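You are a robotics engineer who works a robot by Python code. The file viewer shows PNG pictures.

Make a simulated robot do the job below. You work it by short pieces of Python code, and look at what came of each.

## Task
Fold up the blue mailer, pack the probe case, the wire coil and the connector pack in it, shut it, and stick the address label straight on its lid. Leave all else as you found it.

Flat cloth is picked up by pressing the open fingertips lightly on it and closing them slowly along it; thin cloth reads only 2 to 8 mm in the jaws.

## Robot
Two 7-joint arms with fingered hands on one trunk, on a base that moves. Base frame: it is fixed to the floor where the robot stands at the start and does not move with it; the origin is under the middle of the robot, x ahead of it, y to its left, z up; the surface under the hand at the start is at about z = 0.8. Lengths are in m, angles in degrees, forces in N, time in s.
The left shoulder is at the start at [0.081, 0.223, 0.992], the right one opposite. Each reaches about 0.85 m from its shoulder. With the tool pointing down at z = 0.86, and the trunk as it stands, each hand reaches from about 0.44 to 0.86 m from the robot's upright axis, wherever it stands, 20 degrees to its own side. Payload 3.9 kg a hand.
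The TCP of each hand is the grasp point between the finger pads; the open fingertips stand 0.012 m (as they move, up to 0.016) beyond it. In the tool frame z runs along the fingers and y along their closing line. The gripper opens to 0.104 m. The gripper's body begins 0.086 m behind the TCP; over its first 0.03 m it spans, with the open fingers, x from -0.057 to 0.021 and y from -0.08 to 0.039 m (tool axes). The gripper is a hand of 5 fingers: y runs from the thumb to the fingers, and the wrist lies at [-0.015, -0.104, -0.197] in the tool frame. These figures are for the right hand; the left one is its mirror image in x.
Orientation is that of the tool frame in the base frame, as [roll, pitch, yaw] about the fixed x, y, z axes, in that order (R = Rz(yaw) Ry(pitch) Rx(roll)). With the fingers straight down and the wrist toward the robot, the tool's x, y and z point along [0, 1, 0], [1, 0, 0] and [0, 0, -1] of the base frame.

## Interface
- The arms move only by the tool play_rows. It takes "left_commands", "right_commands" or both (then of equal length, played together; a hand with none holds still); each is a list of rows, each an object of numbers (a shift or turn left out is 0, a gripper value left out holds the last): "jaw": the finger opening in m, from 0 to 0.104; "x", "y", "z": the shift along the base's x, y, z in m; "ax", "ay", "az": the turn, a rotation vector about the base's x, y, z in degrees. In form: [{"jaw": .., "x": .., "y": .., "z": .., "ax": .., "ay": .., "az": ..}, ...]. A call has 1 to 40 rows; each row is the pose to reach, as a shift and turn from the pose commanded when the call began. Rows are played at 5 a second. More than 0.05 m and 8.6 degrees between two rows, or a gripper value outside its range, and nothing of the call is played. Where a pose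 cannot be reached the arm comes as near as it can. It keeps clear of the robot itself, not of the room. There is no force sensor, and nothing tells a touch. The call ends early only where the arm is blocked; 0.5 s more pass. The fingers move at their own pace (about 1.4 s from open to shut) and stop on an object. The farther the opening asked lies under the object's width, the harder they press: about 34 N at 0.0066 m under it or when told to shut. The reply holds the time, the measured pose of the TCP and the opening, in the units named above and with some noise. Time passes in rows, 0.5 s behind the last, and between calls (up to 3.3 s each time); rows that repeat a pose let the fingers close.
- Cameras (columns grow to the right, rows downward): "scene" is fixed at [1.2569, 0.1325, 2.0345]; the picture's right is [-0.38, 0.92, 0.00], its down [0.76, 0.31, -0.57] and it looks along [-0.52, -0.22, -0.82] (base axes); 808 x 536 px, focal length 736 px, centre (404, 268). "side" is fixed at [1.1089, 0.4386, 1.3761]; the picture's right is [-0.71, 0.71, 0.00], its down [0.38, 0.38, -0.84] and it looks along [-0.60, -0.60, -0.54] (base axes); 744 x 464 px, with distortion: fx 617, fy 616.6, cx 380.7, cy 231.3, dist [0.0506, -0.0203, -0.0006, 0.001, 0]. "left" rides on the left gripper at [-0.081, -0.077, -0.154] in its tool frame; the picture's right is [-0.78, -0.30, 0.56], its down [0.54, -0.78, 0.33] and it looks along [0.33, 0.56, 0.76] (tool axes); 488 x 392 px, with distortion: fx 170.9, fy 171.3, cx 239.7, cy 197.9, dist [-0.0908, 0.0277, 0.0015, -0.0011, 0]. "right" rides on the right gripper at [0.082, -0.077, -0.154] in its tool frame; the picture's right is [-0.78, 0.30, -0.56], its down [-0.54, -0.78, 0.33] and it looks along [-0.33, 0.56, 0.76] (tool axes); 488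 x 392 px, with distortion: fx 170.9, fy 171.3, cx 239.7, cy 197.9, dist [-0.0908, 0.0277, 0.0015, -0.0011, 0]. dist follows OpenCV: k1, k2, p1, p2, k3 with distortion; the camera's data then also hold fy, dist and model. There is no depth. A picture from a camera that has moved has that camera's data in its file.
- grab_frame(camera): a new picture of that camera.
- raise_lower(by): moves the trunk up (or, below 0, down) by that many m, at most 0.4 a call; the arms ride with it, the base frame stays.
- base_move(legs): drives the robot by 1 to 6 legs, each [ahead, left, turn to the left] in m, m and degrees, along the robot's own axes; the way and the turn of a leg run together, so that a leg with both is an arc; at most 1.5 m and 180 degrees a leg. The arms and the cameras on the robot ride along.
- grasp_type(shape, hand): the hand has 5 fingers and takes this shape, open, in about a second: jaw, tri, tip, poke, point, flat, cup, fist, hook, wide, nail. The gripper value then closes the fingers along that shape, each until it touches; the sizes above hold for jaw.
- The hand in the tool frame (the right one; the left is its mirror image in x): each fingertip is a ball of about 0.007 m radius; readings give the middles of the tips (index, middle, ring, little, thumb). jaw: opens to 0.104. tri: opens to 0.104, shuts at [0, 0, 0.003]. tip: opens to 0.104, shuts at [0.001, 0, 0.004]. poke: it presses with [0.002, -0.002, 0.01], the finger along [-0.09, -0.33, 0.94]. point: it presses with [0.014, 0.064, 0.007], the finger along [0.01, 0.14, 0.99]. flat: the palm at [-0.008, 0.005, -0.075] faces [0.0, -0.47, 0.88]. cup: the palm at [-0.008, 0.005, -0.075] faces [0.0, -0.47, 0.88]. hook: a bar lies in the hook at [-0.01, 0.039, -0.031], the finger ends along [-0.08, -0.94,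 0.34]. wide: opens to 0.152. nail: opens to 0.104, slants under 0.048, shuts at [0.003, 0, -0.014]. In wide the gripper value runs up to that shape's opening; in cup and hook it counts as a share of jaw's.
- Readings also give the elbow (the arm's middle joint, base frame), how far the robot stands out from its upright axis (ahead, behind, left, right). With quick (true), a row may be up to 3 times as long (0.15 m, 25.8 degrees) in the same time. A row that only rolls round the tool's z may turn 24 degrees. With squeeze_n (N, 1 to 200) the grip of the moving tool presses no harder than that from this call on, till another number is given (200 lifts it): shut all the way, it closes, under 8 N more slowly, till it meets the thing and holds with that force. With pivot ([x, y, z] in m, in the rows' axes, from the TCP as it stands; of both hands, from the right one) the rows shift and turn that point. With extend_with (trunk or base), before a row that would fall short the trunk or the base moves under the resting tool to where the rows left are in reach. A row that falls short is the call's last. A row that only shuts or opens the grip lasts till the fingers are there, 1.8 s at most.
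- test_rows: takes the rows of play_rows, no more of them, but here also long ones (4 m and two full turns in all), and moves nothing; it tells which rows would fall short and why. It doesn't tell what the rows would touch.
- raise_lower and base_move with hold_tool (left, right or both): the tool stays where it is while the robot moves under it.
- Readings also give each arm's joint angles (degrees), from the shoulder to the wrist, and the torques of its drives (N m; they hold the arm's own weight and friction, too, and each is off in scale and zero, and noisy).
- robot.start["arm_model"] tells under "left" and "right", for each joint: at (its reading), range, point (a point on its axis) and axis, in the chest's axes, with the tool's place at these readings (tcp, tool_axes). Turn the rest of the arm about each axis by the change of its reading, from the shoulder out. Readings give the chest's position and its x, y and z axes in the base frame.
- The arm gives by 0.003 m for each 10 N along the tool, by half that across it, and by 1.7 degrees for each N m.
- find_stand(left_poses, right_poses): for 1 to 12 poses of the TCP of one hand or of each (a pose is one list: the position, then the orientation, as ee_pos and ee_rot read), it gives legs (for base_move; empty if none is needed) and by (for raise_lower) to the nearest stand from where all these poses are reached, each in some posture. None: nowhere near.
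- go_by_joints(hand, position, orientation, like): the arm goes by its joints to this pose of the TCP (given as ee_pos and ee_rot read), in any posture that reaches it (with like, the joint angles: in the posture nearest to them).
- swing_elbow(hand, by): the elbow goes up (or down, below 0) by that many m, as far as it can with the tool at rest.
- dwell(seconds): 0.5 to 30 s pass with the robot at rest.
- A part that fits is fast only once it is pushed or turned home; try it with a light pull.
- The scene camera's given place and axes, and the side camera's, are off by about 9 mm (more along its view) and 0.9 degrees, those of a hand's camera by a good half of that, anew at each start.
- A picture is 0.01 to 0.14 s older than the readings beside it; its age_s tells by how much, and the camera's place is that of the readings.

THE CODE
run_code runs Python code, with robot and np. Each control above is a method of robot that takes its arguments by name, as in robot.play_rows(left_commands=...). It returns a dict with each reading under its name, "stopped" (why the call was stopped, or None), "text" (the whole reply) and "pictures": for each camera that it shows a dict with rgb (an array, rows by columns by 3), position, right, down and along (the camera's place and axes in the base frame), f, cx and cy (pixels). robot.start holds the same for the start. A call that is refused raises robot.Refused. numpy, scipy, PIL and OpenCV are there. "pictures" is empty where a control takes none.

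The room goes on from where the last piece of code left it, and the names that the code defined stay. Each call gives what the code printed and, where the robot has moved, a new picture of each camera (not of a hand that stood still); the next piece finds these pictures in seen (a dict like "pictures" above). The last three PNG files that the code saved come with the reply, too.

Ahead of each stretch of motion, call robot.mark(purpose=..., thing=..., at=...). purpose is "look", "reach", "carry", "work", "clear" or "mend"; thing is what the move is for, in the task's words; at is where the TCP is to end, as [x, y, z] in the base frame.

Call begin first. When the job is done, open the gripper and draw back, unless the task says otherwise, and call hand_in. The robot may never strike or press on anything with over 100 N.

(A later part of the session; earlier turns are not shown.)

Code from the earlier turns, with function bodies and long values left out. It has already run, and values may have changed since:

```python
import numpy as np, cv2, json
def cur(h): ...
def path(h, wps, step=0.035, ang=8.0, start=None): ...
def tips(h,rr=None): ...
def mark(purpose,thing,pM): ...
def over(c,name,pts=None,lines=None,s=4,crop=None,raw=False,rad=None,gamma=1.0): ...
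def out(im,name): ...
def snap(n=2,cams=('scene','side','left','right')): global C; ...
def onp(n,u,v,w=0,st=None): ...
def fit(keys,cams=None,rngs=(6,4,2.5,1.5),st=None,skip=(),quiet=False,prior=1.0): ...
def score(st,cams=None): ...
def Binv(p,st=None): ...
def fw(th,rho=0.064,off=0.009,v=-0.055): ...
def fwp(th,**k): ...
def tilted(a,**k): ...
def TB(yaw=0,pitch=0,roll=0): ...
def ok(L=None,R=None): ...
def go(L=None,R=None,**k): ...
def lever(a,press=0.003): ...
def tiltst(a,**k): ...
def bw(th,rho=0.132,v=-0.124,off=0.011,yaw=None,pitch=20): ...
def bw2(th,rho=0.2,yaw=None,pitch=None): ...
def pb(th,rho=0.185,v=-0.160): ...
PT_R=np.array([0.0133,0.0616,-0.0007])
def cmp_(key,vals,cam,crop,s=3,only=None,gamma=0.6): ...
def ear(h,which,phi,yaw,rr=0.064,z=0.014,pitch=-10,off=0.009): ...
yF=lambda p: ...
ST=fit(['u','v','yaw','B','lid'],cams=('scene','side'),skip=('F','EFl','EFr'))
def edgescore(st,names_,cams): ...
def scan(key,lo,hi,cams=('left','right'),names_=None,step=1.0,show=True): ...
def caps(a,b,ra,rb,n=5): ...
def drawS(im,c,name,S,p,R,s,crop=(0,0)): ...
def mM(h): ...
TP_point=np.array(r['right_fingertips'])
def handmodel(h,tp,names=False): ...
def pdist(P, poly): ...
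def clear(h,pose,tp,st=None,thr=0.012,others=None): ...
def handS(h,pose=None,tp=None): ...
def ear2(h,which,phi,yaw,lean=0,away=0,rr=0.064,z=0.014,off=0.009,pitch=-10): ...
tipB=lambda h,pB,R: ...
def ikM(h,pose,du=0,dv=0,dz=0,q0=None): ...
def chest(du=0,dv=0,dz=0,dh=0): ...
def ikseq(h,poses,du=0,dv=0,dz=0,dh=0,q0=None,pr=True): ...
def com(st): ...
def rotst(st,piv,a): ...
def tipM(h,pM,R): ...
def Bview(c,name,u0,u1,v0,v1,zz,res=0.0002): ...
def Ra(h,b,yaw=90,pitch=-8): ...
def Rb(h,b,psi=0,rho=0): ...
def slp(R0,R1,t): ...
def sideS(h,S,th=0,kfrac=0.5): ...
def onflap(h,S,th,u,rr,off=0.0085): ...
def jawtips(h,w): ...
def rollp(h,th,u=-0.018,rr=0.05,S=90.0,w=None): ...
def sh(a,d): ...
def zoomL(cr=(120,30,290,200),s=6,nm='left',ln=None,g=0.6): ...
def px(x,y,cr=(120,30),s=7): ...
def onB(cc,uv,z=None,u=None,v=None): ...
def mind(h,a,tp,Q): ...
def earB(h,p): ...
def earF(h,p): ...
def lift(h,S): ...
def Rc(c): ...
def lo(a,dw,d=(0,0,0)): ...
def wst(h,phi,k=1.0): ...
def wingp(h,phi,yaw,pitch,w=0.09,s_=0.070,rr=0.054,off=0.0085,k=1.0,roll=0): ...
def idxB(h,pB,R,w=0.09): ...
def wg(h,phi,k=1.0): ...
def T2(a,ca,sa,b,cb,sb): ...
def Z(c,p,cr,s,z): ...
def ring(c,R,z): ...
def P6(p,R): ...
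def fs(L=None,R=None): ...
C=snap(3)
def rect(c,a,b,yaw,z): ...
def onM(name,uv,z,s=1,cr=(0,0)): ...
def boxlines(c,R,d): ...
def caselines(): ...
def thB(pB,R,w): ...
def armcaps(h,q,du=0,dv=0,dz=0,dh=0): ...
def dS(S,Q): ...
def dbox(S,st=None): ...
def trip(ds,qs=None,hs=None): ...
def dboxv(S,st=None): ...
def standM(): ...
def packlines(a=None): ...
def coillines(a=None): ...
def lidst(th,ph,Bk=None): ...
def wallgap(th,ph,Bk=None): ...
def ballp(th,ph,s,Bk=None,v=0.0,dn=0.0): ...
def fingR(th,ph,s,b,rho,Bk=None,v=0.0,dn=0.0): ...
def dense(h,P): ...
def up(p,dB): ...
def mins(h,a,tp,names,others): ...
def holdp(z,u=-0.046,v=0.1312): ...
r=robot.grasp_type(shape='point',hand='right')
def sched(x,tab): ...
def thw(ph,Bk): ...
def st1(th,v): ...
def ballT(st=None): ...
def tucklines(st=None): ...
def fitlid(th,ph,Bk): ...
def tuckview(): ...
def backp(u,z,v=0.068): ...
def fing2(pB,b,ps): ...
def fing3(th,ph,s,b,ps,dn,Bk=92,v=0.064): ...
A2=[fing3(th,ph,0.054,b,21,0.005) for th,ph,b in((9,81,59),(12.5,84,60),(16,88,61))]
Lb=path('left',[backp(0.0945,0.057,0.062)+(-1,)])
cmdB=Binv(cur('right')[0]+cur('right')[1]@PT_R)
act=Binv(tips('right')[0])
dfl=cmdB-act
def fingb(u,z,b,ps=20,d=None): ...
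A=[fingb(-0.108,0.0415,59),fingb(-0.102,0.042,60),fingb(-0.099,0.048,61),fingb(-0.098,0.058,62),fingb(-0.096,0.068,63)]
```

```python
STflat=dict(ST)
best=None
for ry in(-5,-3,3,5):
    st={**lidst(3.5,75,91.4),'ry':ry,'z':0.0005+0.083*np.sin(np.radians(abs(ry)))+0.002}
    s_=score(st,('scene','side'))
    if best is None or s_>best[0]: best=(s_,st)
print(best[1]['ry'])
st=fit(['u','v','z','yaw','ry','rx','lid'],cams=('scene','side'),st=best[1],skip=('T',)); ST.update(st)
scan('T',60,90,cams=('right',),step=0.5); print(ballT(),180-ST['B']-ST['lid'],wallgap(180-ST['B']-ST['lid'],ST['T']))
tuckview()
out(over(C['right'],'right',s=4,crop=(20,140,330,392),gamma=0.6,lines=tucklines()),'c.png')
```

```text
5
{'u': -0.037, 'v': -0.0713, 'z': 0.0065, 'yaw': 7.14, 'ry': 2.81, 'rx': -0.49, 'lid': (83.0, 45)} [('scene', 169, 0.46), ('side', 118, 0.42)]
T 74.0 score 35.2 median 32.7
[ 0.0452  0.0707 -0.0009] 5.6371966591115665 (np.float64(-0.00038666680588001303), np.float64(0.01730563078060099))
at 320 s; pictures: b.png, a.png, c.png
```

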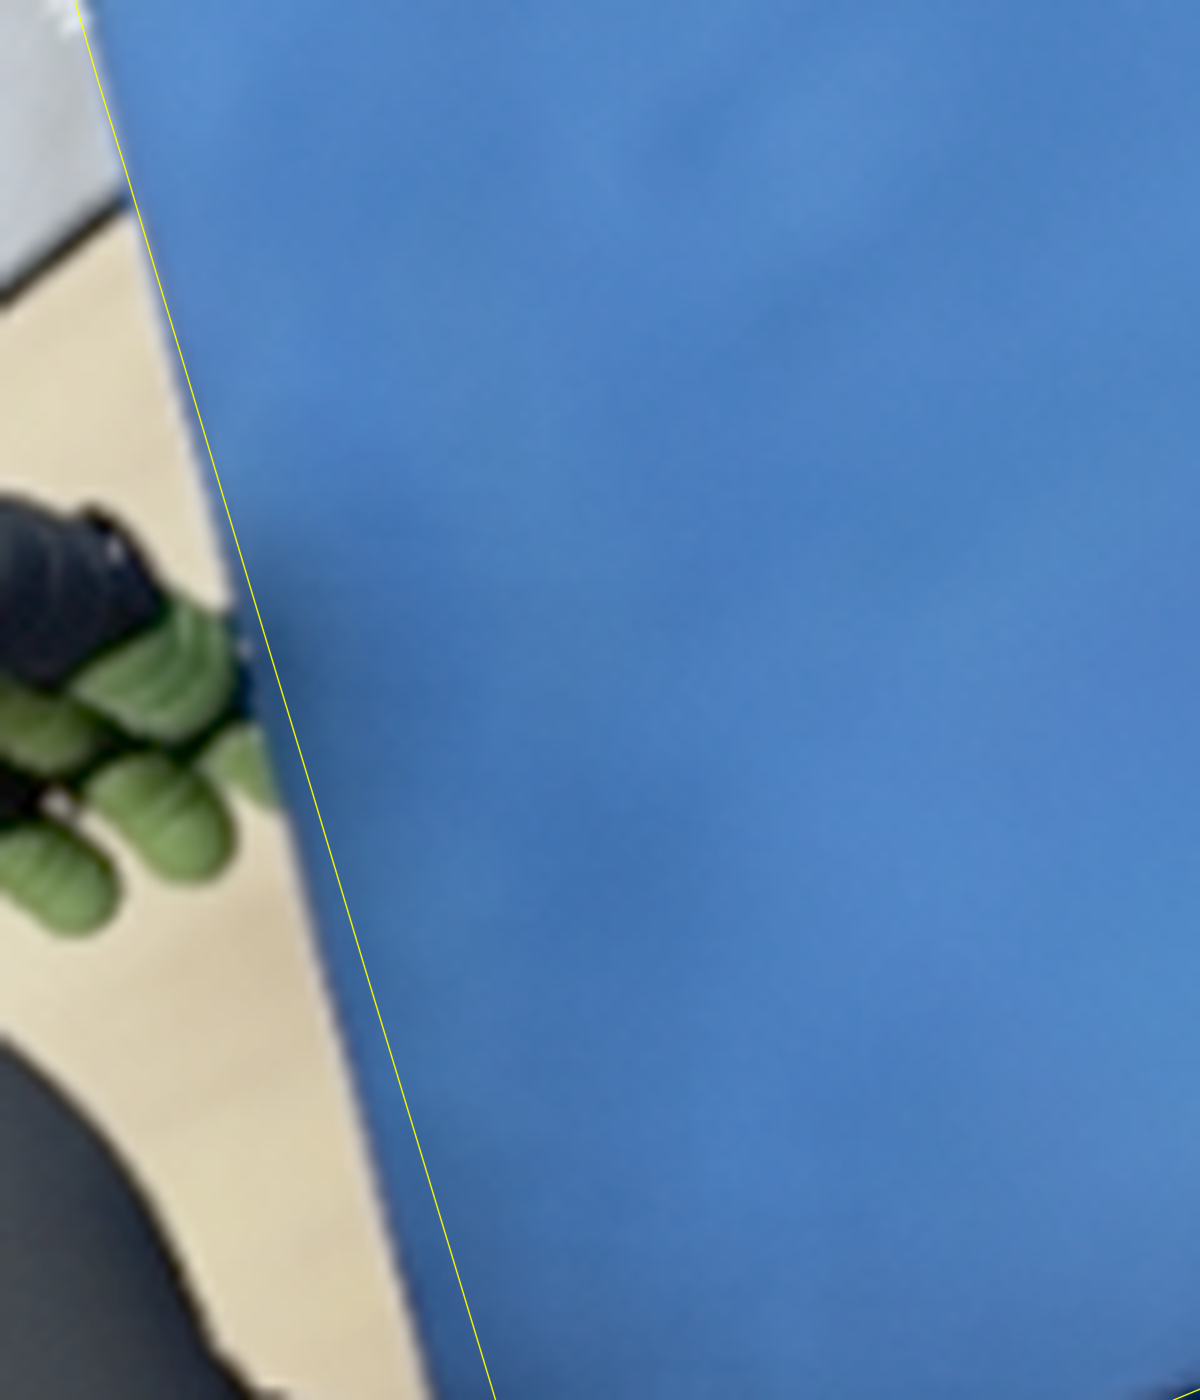

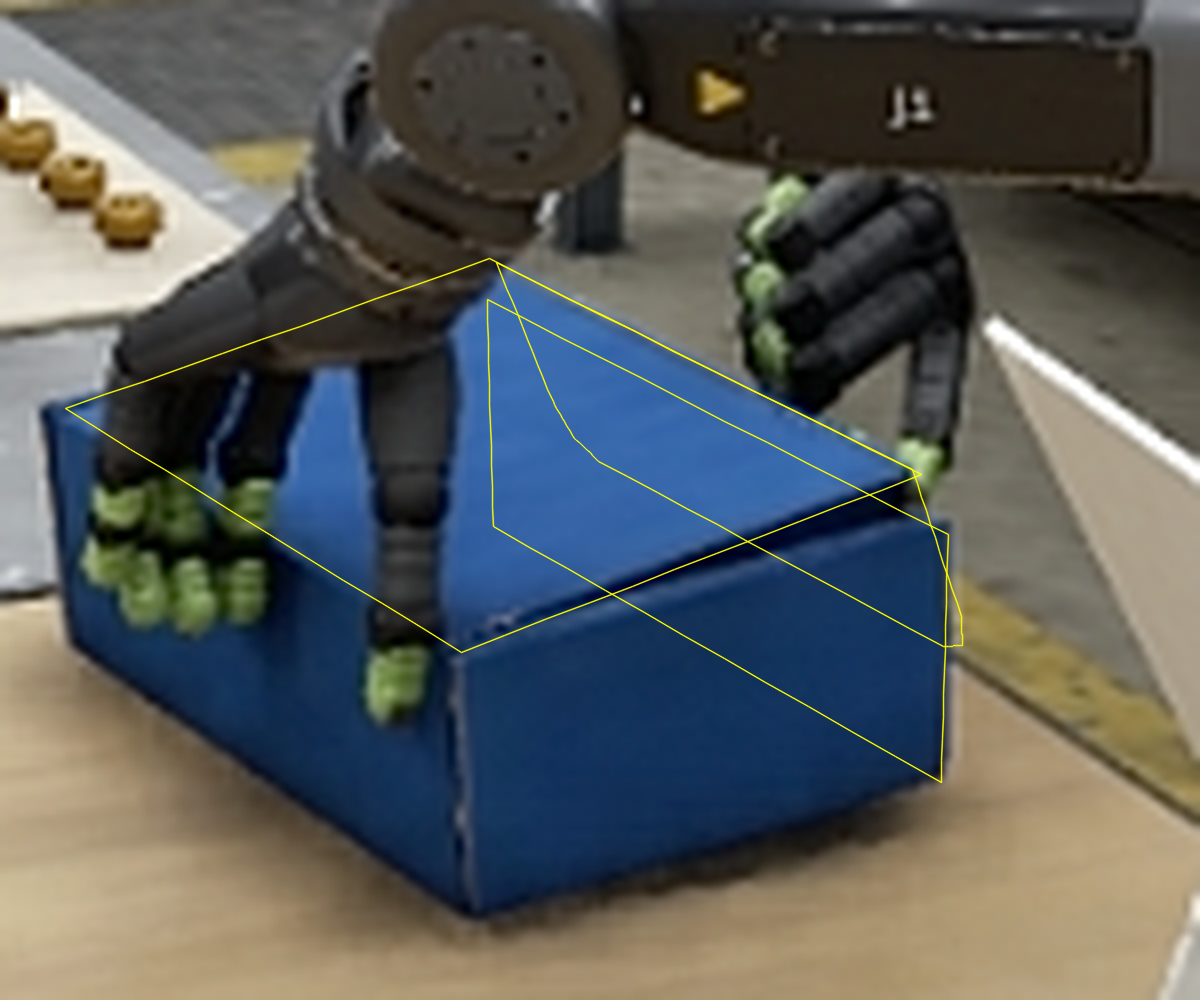

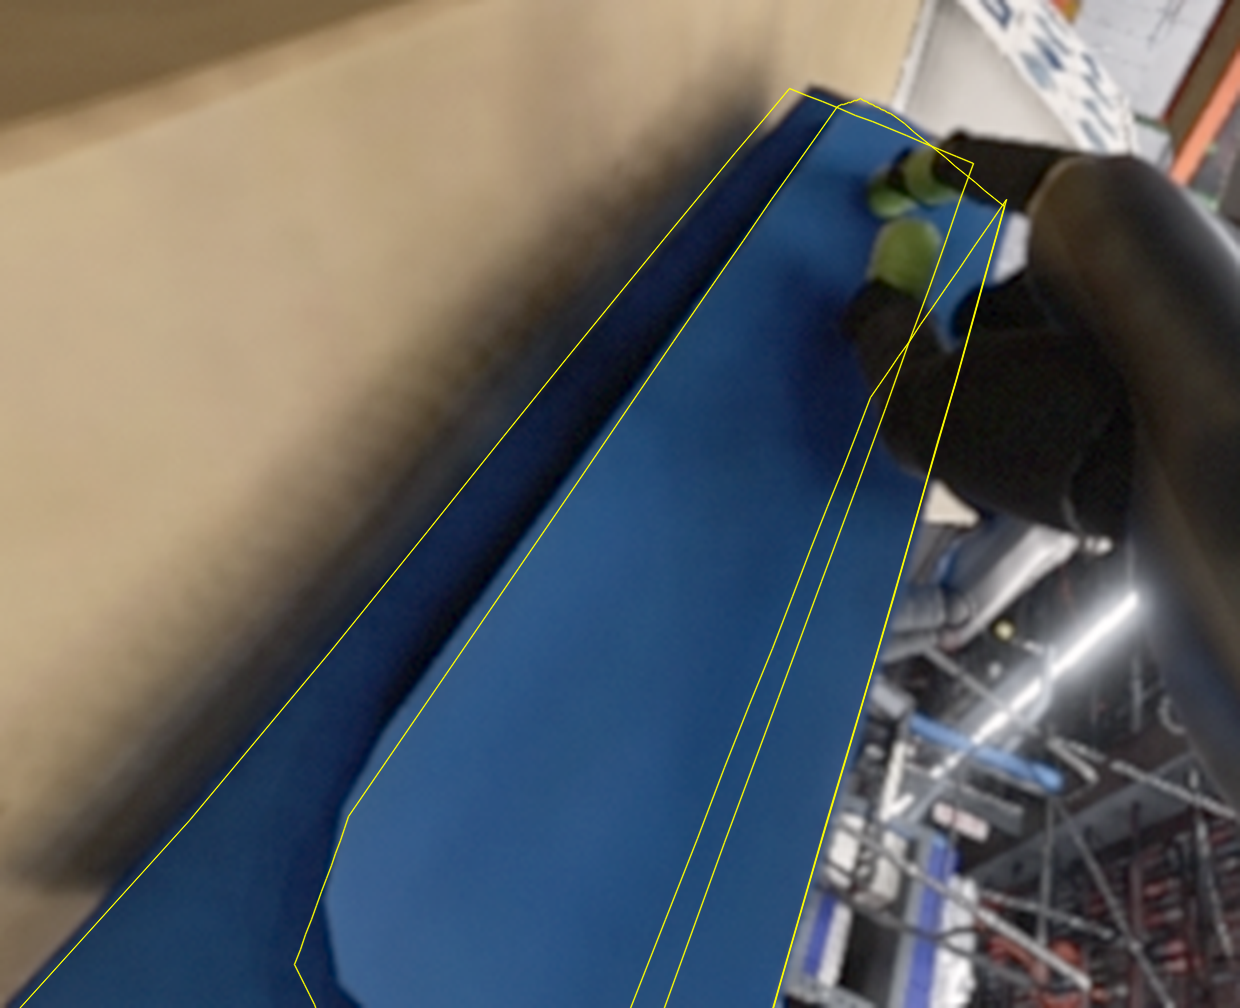

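```python
ST.update(STflat); ST.update(lidst(9,77,91.4))
d3=np.array([0.007,-0.005,0.002])
A=[fingb(-0.103,0.0655,63,19,d3),fingb(-0.1035,0.067,63,18,d3),fingb(-0.101,0.076,64,17,d3),fingb(-0.0975,0.085,65,16,d3)]
go(None,A)
snap(2)
print(np.round(Binv(tips('right')[0]),4),np.round(r['right_fingertips'][0],4),np.round([Binv(t) for t in tips('left')[[0,4]]],4))
def tuckview():
    out(over(C['side'],'side',s=8,gamma=0.8,crop=(335,10,485,145),lines=tucklines()),'a.png')
    out(over(C['right'],'right',s=4,crop=(20,120,330,392),gamma=0.6,lines=tucklines()),'c.png')
    out(over(C['left'],'left',s=2.5,gamma=0.6,lines=tucklines(),pts=tips('left')),'b.png')
ST.update(lidst(17,84,91.4)); tuckview()
```

```text
t 321.1 stopped: None
left M [0.0508, 0.0027, 0.066] err mm [-0.3, -3.9, 4.9] deg [-0.4, 0.1, -0.3] w 0.0707 jaw q [66, 26, -68, 68, 90, -60, -51] tau [12.77, 0.22, 4.72, 3.07, 1.09, -0.42, -0.03] elb [-0.26, 0.27, 0.28]
right M [-0.1126, -0.0699, 0.1023] err mm [-4.2, 0.9, -0.6] deg [0.6, 0.5, 1.0] w 0.0958 point q [56, 44, -93, 126, -10, -34, -8] tau [12.77, 1.73, 7.63, 2.64, -0.58, -0.64, -0.15] elb [-0.33, -0.51, 0.26]
[-0.0919  0.0609  0.0893] [0.0102 0.0579 0.0015] [[0.0897 0.0194 0.061 ]
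 [0.0899 0.0998 0.0625]]
at 321 s; pictures: scene, right, left, side, a.png, c.png, b.png
```

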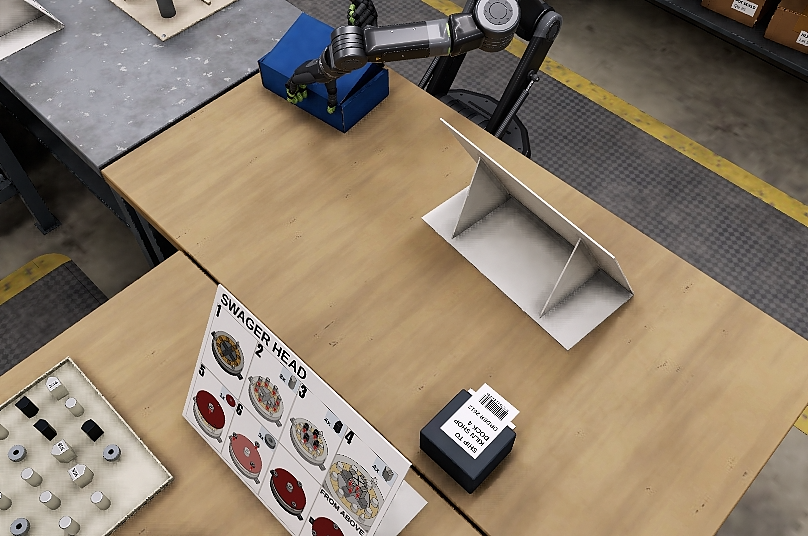

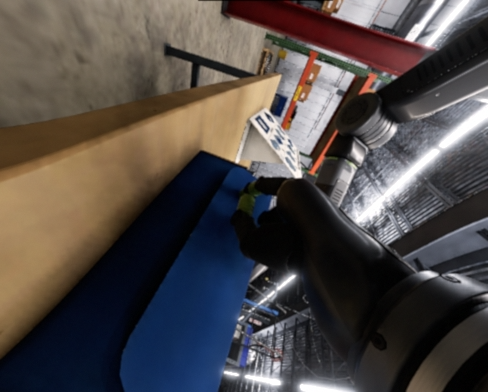

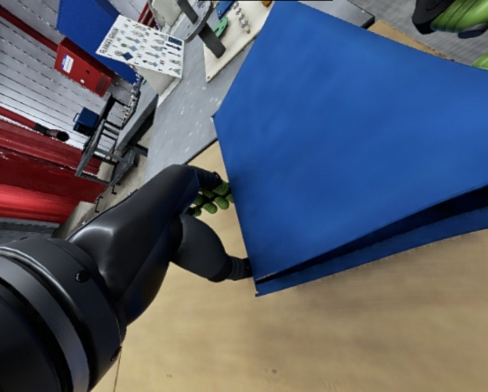

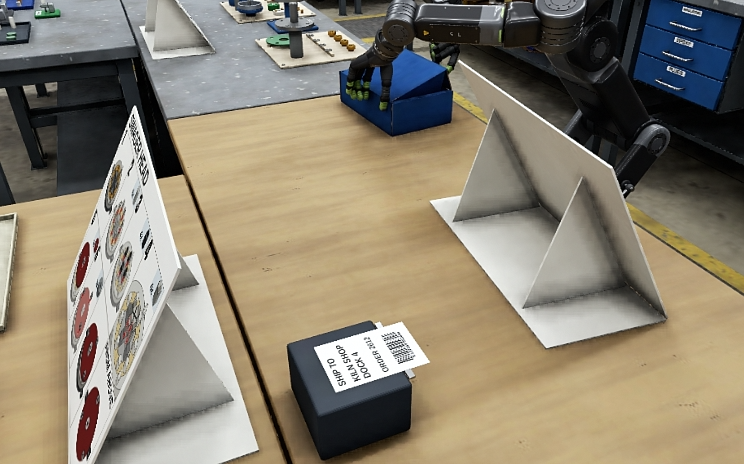

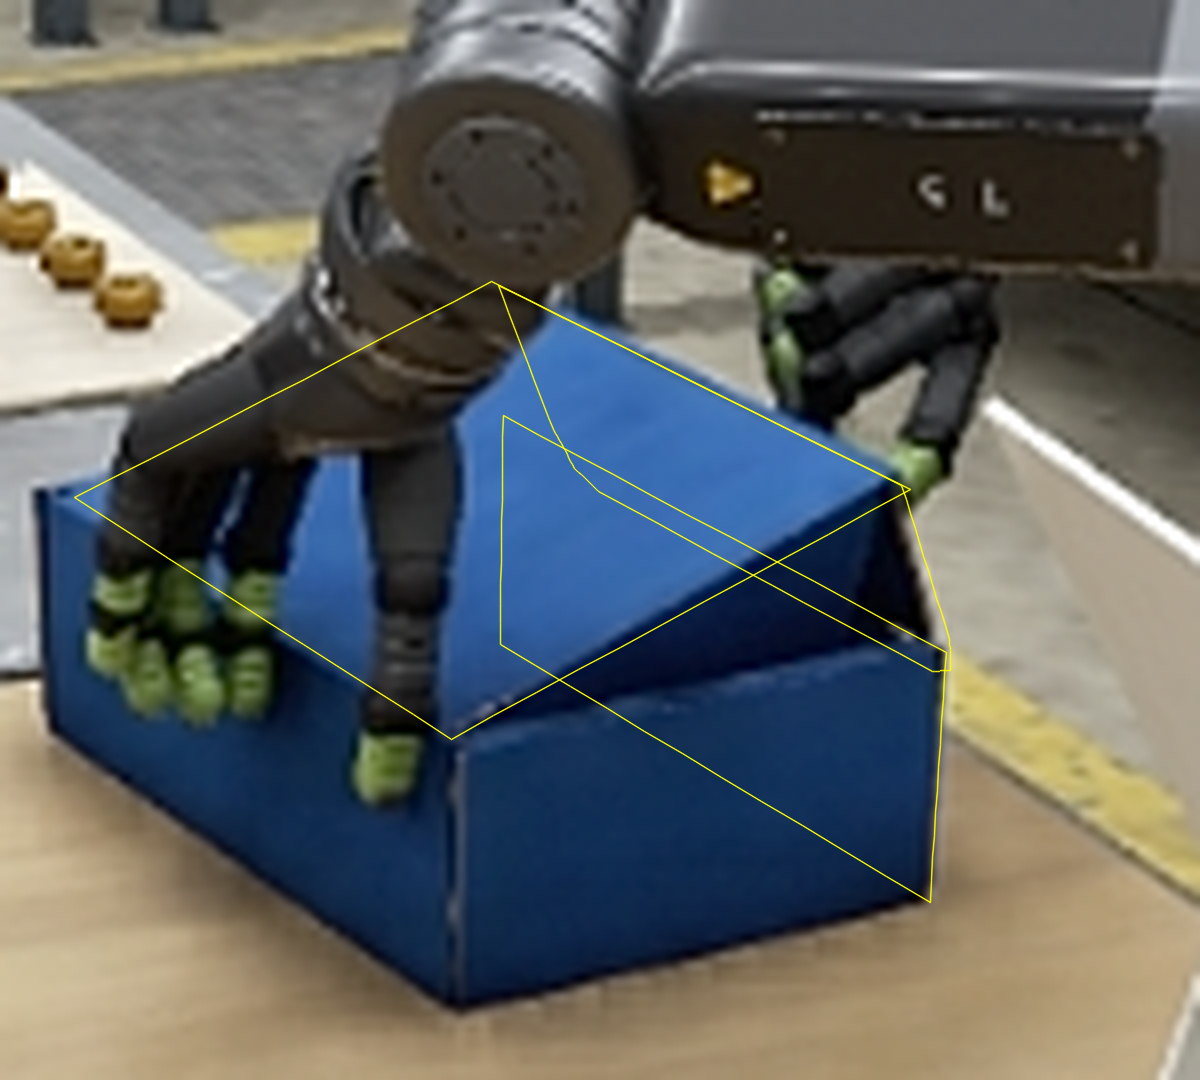

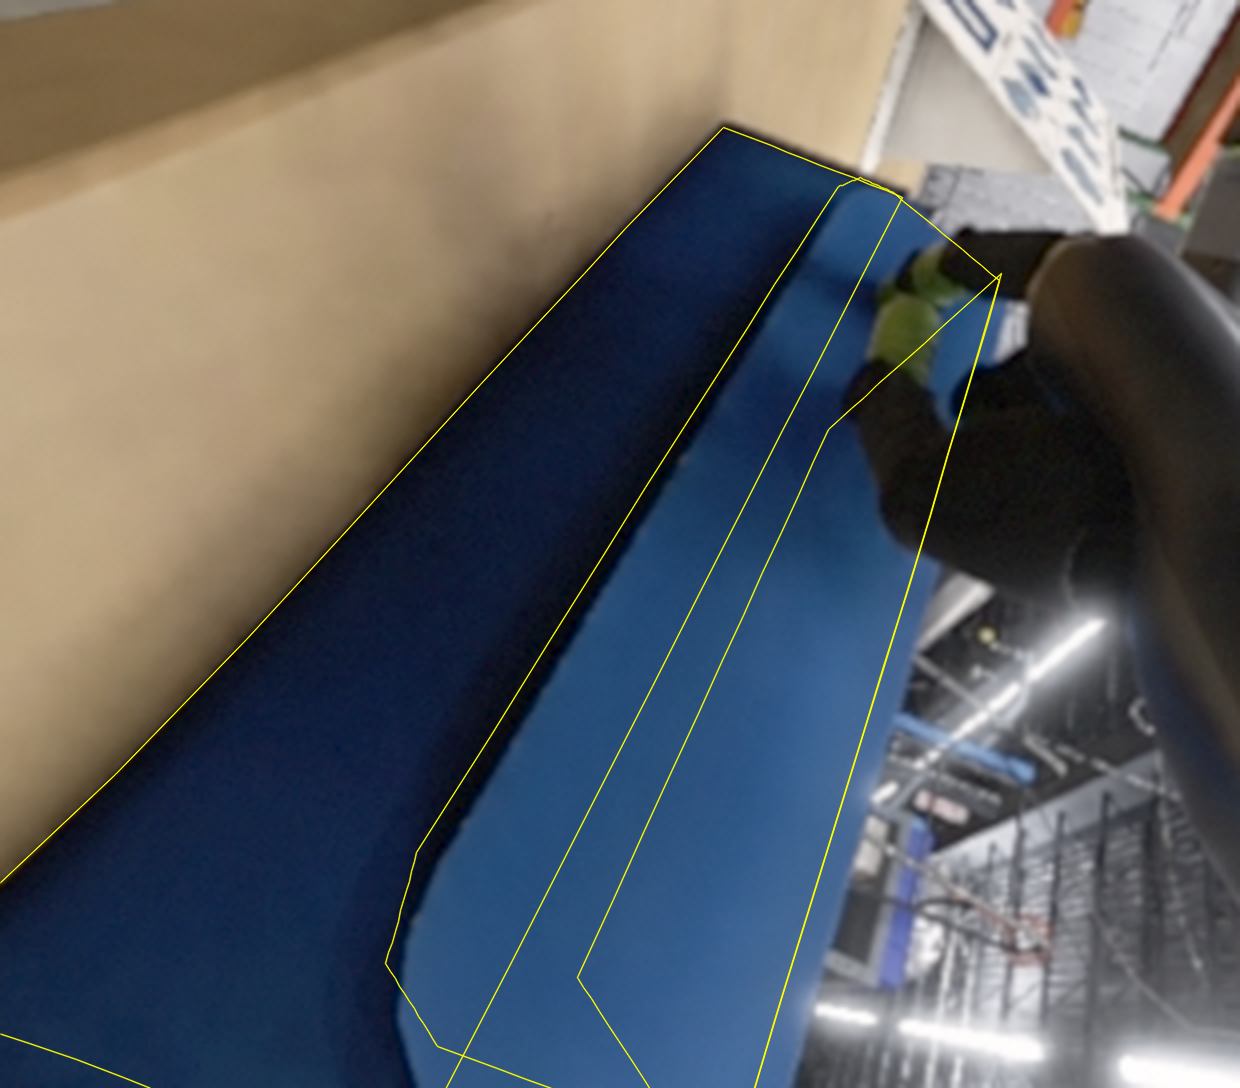

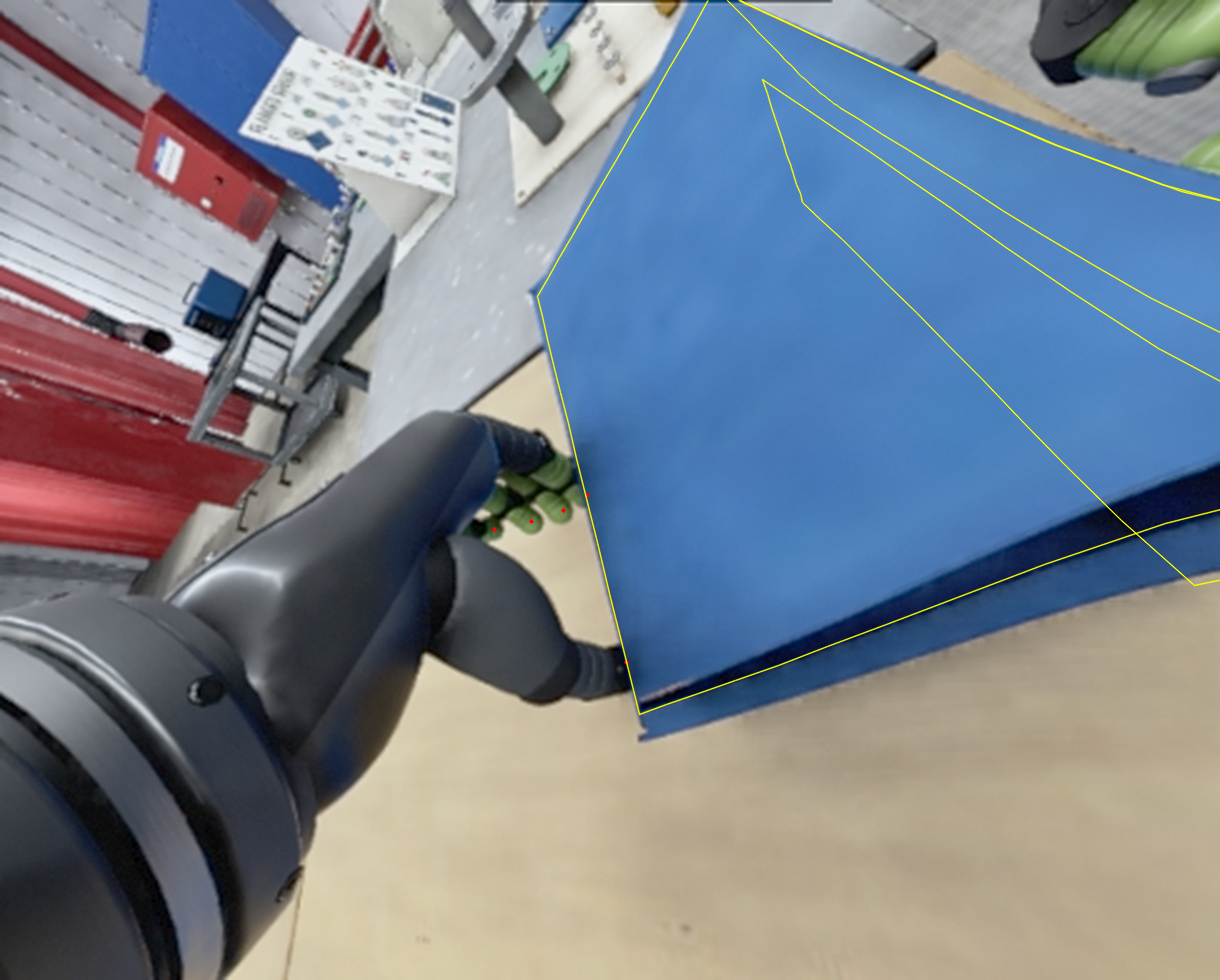

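```python
snap(3)
def fitall(th,ph,keys=('u','v','yaw')):
    ST.update(lidst(th,ph,ST['B'])); ST.update(fit(list(keys)+['lid'],cams=('scene','side'),skip=('T',)))
    best=(-1,)
    for l in ST['lid']+np.arange(-3,3.1,0.5):
        for t in np.arange(ph-10,ph+10.1,1):
            s_=edgescore({**ST,'lid':l,'T':t},['T','lid'],('right','side'))
            if s_>best[0]: best=(s_,l,t)
    print('joint scan theta %.1f phi %.1f'%(180-ST['B']-best[1],best[2])); ST['lid'],ST['T']=best[1:]
    print('ball in T',ballT(),'ball B',np.round(Binv(tips('right')[0]),4),'tip',np.round(Binv(onp('T',0.39,0,0)),4))
fitall(18,88); tuckview()
```

```text
{'u': -0.0303, 'v': -0.0697, 'yaw': 6.5, 'lid': (69.3, 47)} [('scene', 186, 0.33), ('side', 185, 0.27)]
joint scan theta 18.3 phi 84.0
ball in T [ 0.045   0.0654 -0.005 ] ball B [-0.0935  0.0654  0.0893] tip [-0.1001  0.      0.0626]
at 321 s; pictures: a.png, c.png, b.png
```

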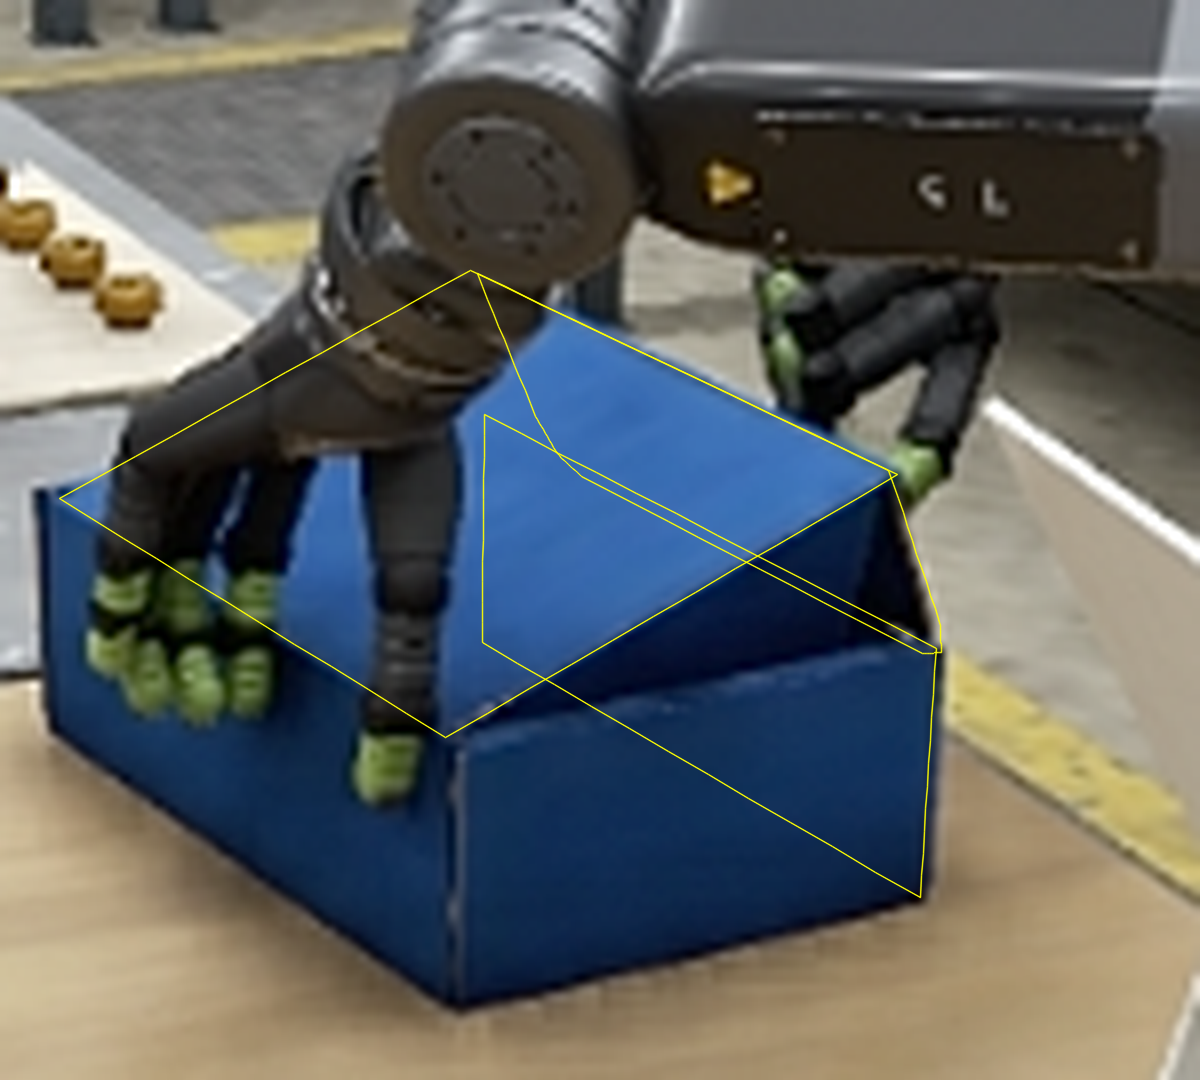

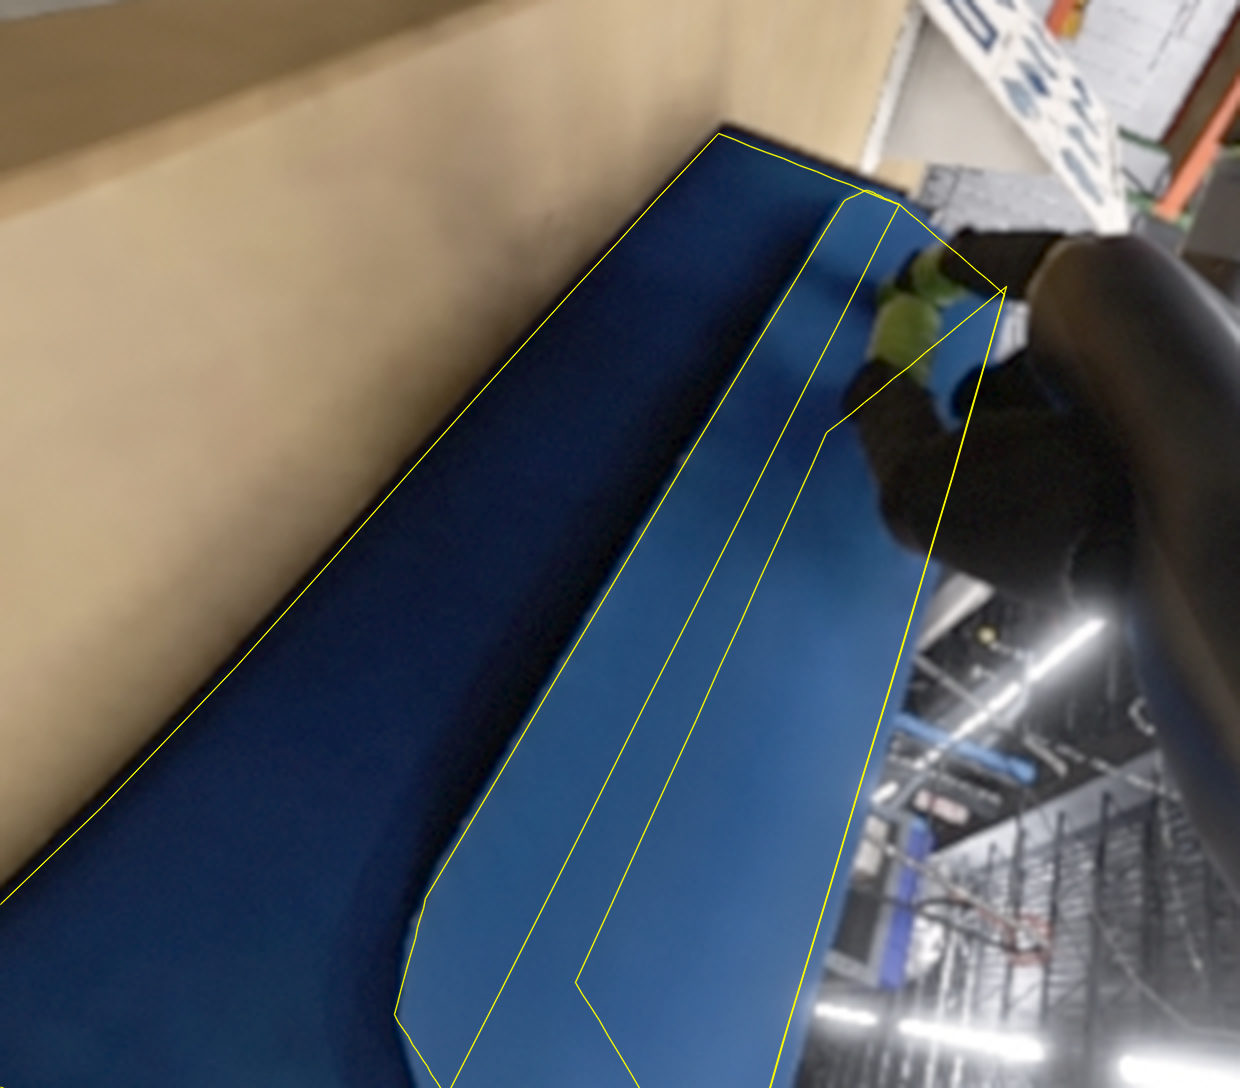

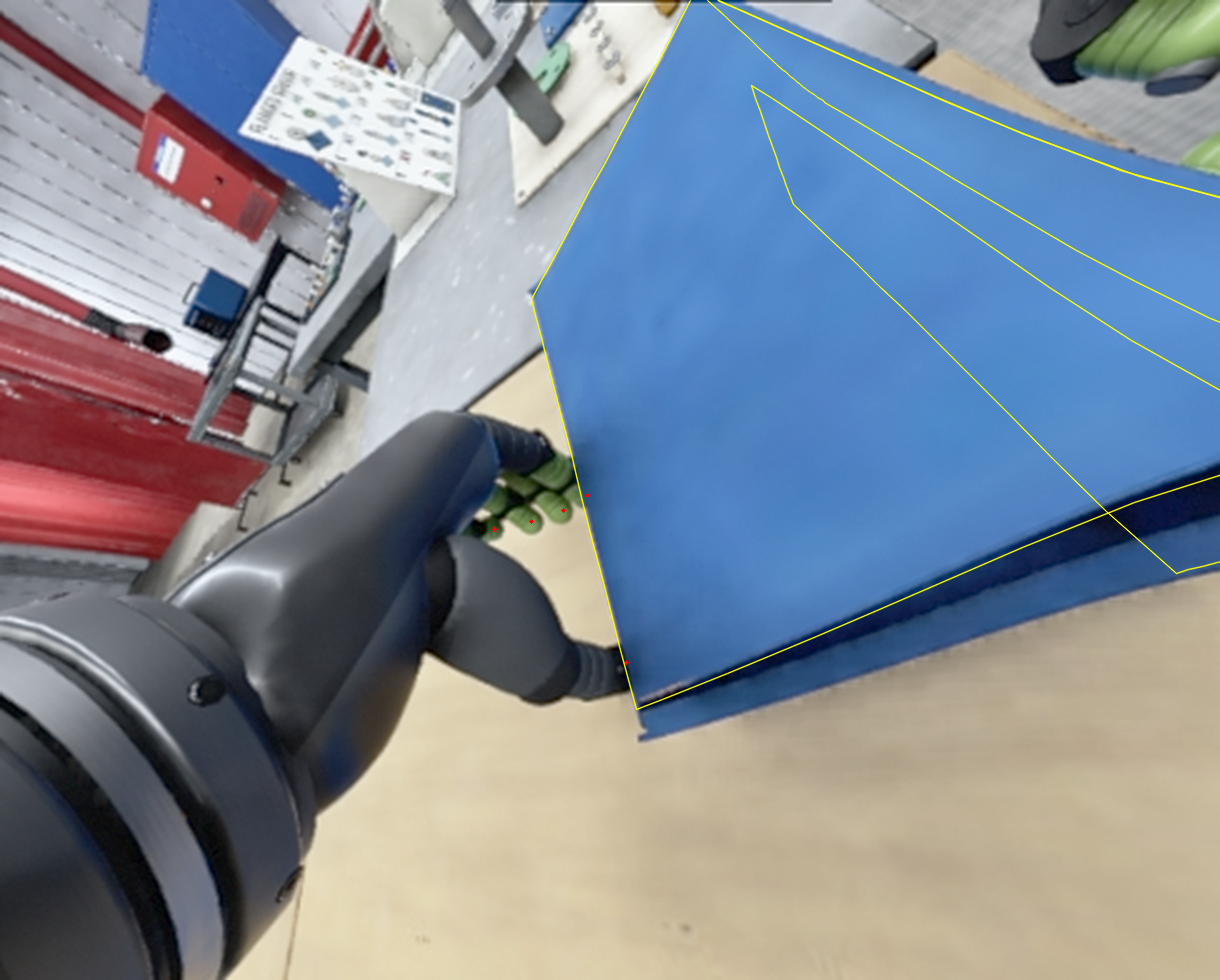

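```python
def relmove(th0,ph0,s,steps):
    c=cur('right'); cb=c[0]+c[1]@PT_R; b0=ballp(th0,ph0,s,ST['B'],0.065)
    return [tipM('right',cb+ballp(th,ph,s,ST['B'],0.065)-b0,Rb('right',b,ps,0)) for th,ph,b,ps in steps]
A=relmove(18.3,85,0.045,[(21.5,88.5,66,16),(25,93,67,15),(28,97.5,68,15),(29.5,102,69,15)])
for a,(th,ph) in zip(A,((21.5,88.5),(25,93),(28,97.5),(29.5,102))): print(np.round(Binv(a[0]+a[1]@PT_R),4),clear('right',a,TP_point,lidst(th,ph),thr=0.012),np.round(Binv(onp('T',0.39,0,0,lidst(th,ph))),4))
go(None,A)
snap(3)
print(np.round(r['right_fingertips'][0],4))
fitall(29,100); tuckview()
```

```text
[-0.0889  0.0671  0.0952] ['F:iT 10', 'T:iT -6'] [-0.0956  0.      0.0701]
[-0.0844  0.0671  0.1036] ['T:iT -6'] [-0.0906  0.      0.0785]
[-0.0797  0.0671  0.1104] ['T:iT -6'] [-0.0851 -0.      0.0852]
[-0.0756  0.0671  0.1128] ['T:iT -6'] [-0.0796  0.      0.0876]
t 322.4 stopped: None
left M [0.0515, 0.0032, 0.065] err mm [0.3, -3.4, 3.9] deg [-0.4, 0.0, -0.6] w 0.073 jaw q [66, 26, -68, 67, 90, -60, -51] tau [12.65, -1.18, 4.56, 3.28, 1.21, -0.45, 0.2] elb [-0.26, 0.27, 0.28]
right M [-0.0977, -0.0684, 0.1279] err mm [-4.6, 1.0, -0.6] deg [0.3, 0.5, 1.1] w 0.0001 point q [57, 44, -91, 126, -12, -34, -8] tau [13.7, 0.84, 7.94, 3.13, -0.54, -0.32, -0.1] elb [-0.32, -0.51, 0.26]
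[ 0.0137  0.0629 -0.0001]
{'u': -0.0309, 'v': -0.0671, 'yaw': 5.48, 'lid': (60.0, 45)} [('scene', 175, 0.37), ('side', 188, 0.26)]
joint scan theta 27.6 phi 95.0
ball in T [ 0.0448  0.0657 -0.0047] ball B [-0.082   0.0657  0.112 ] tip [-0.0881 -0.      0.0851]
at 322 s; pictures: scene, right, side, a.png, c.png, b.png
```

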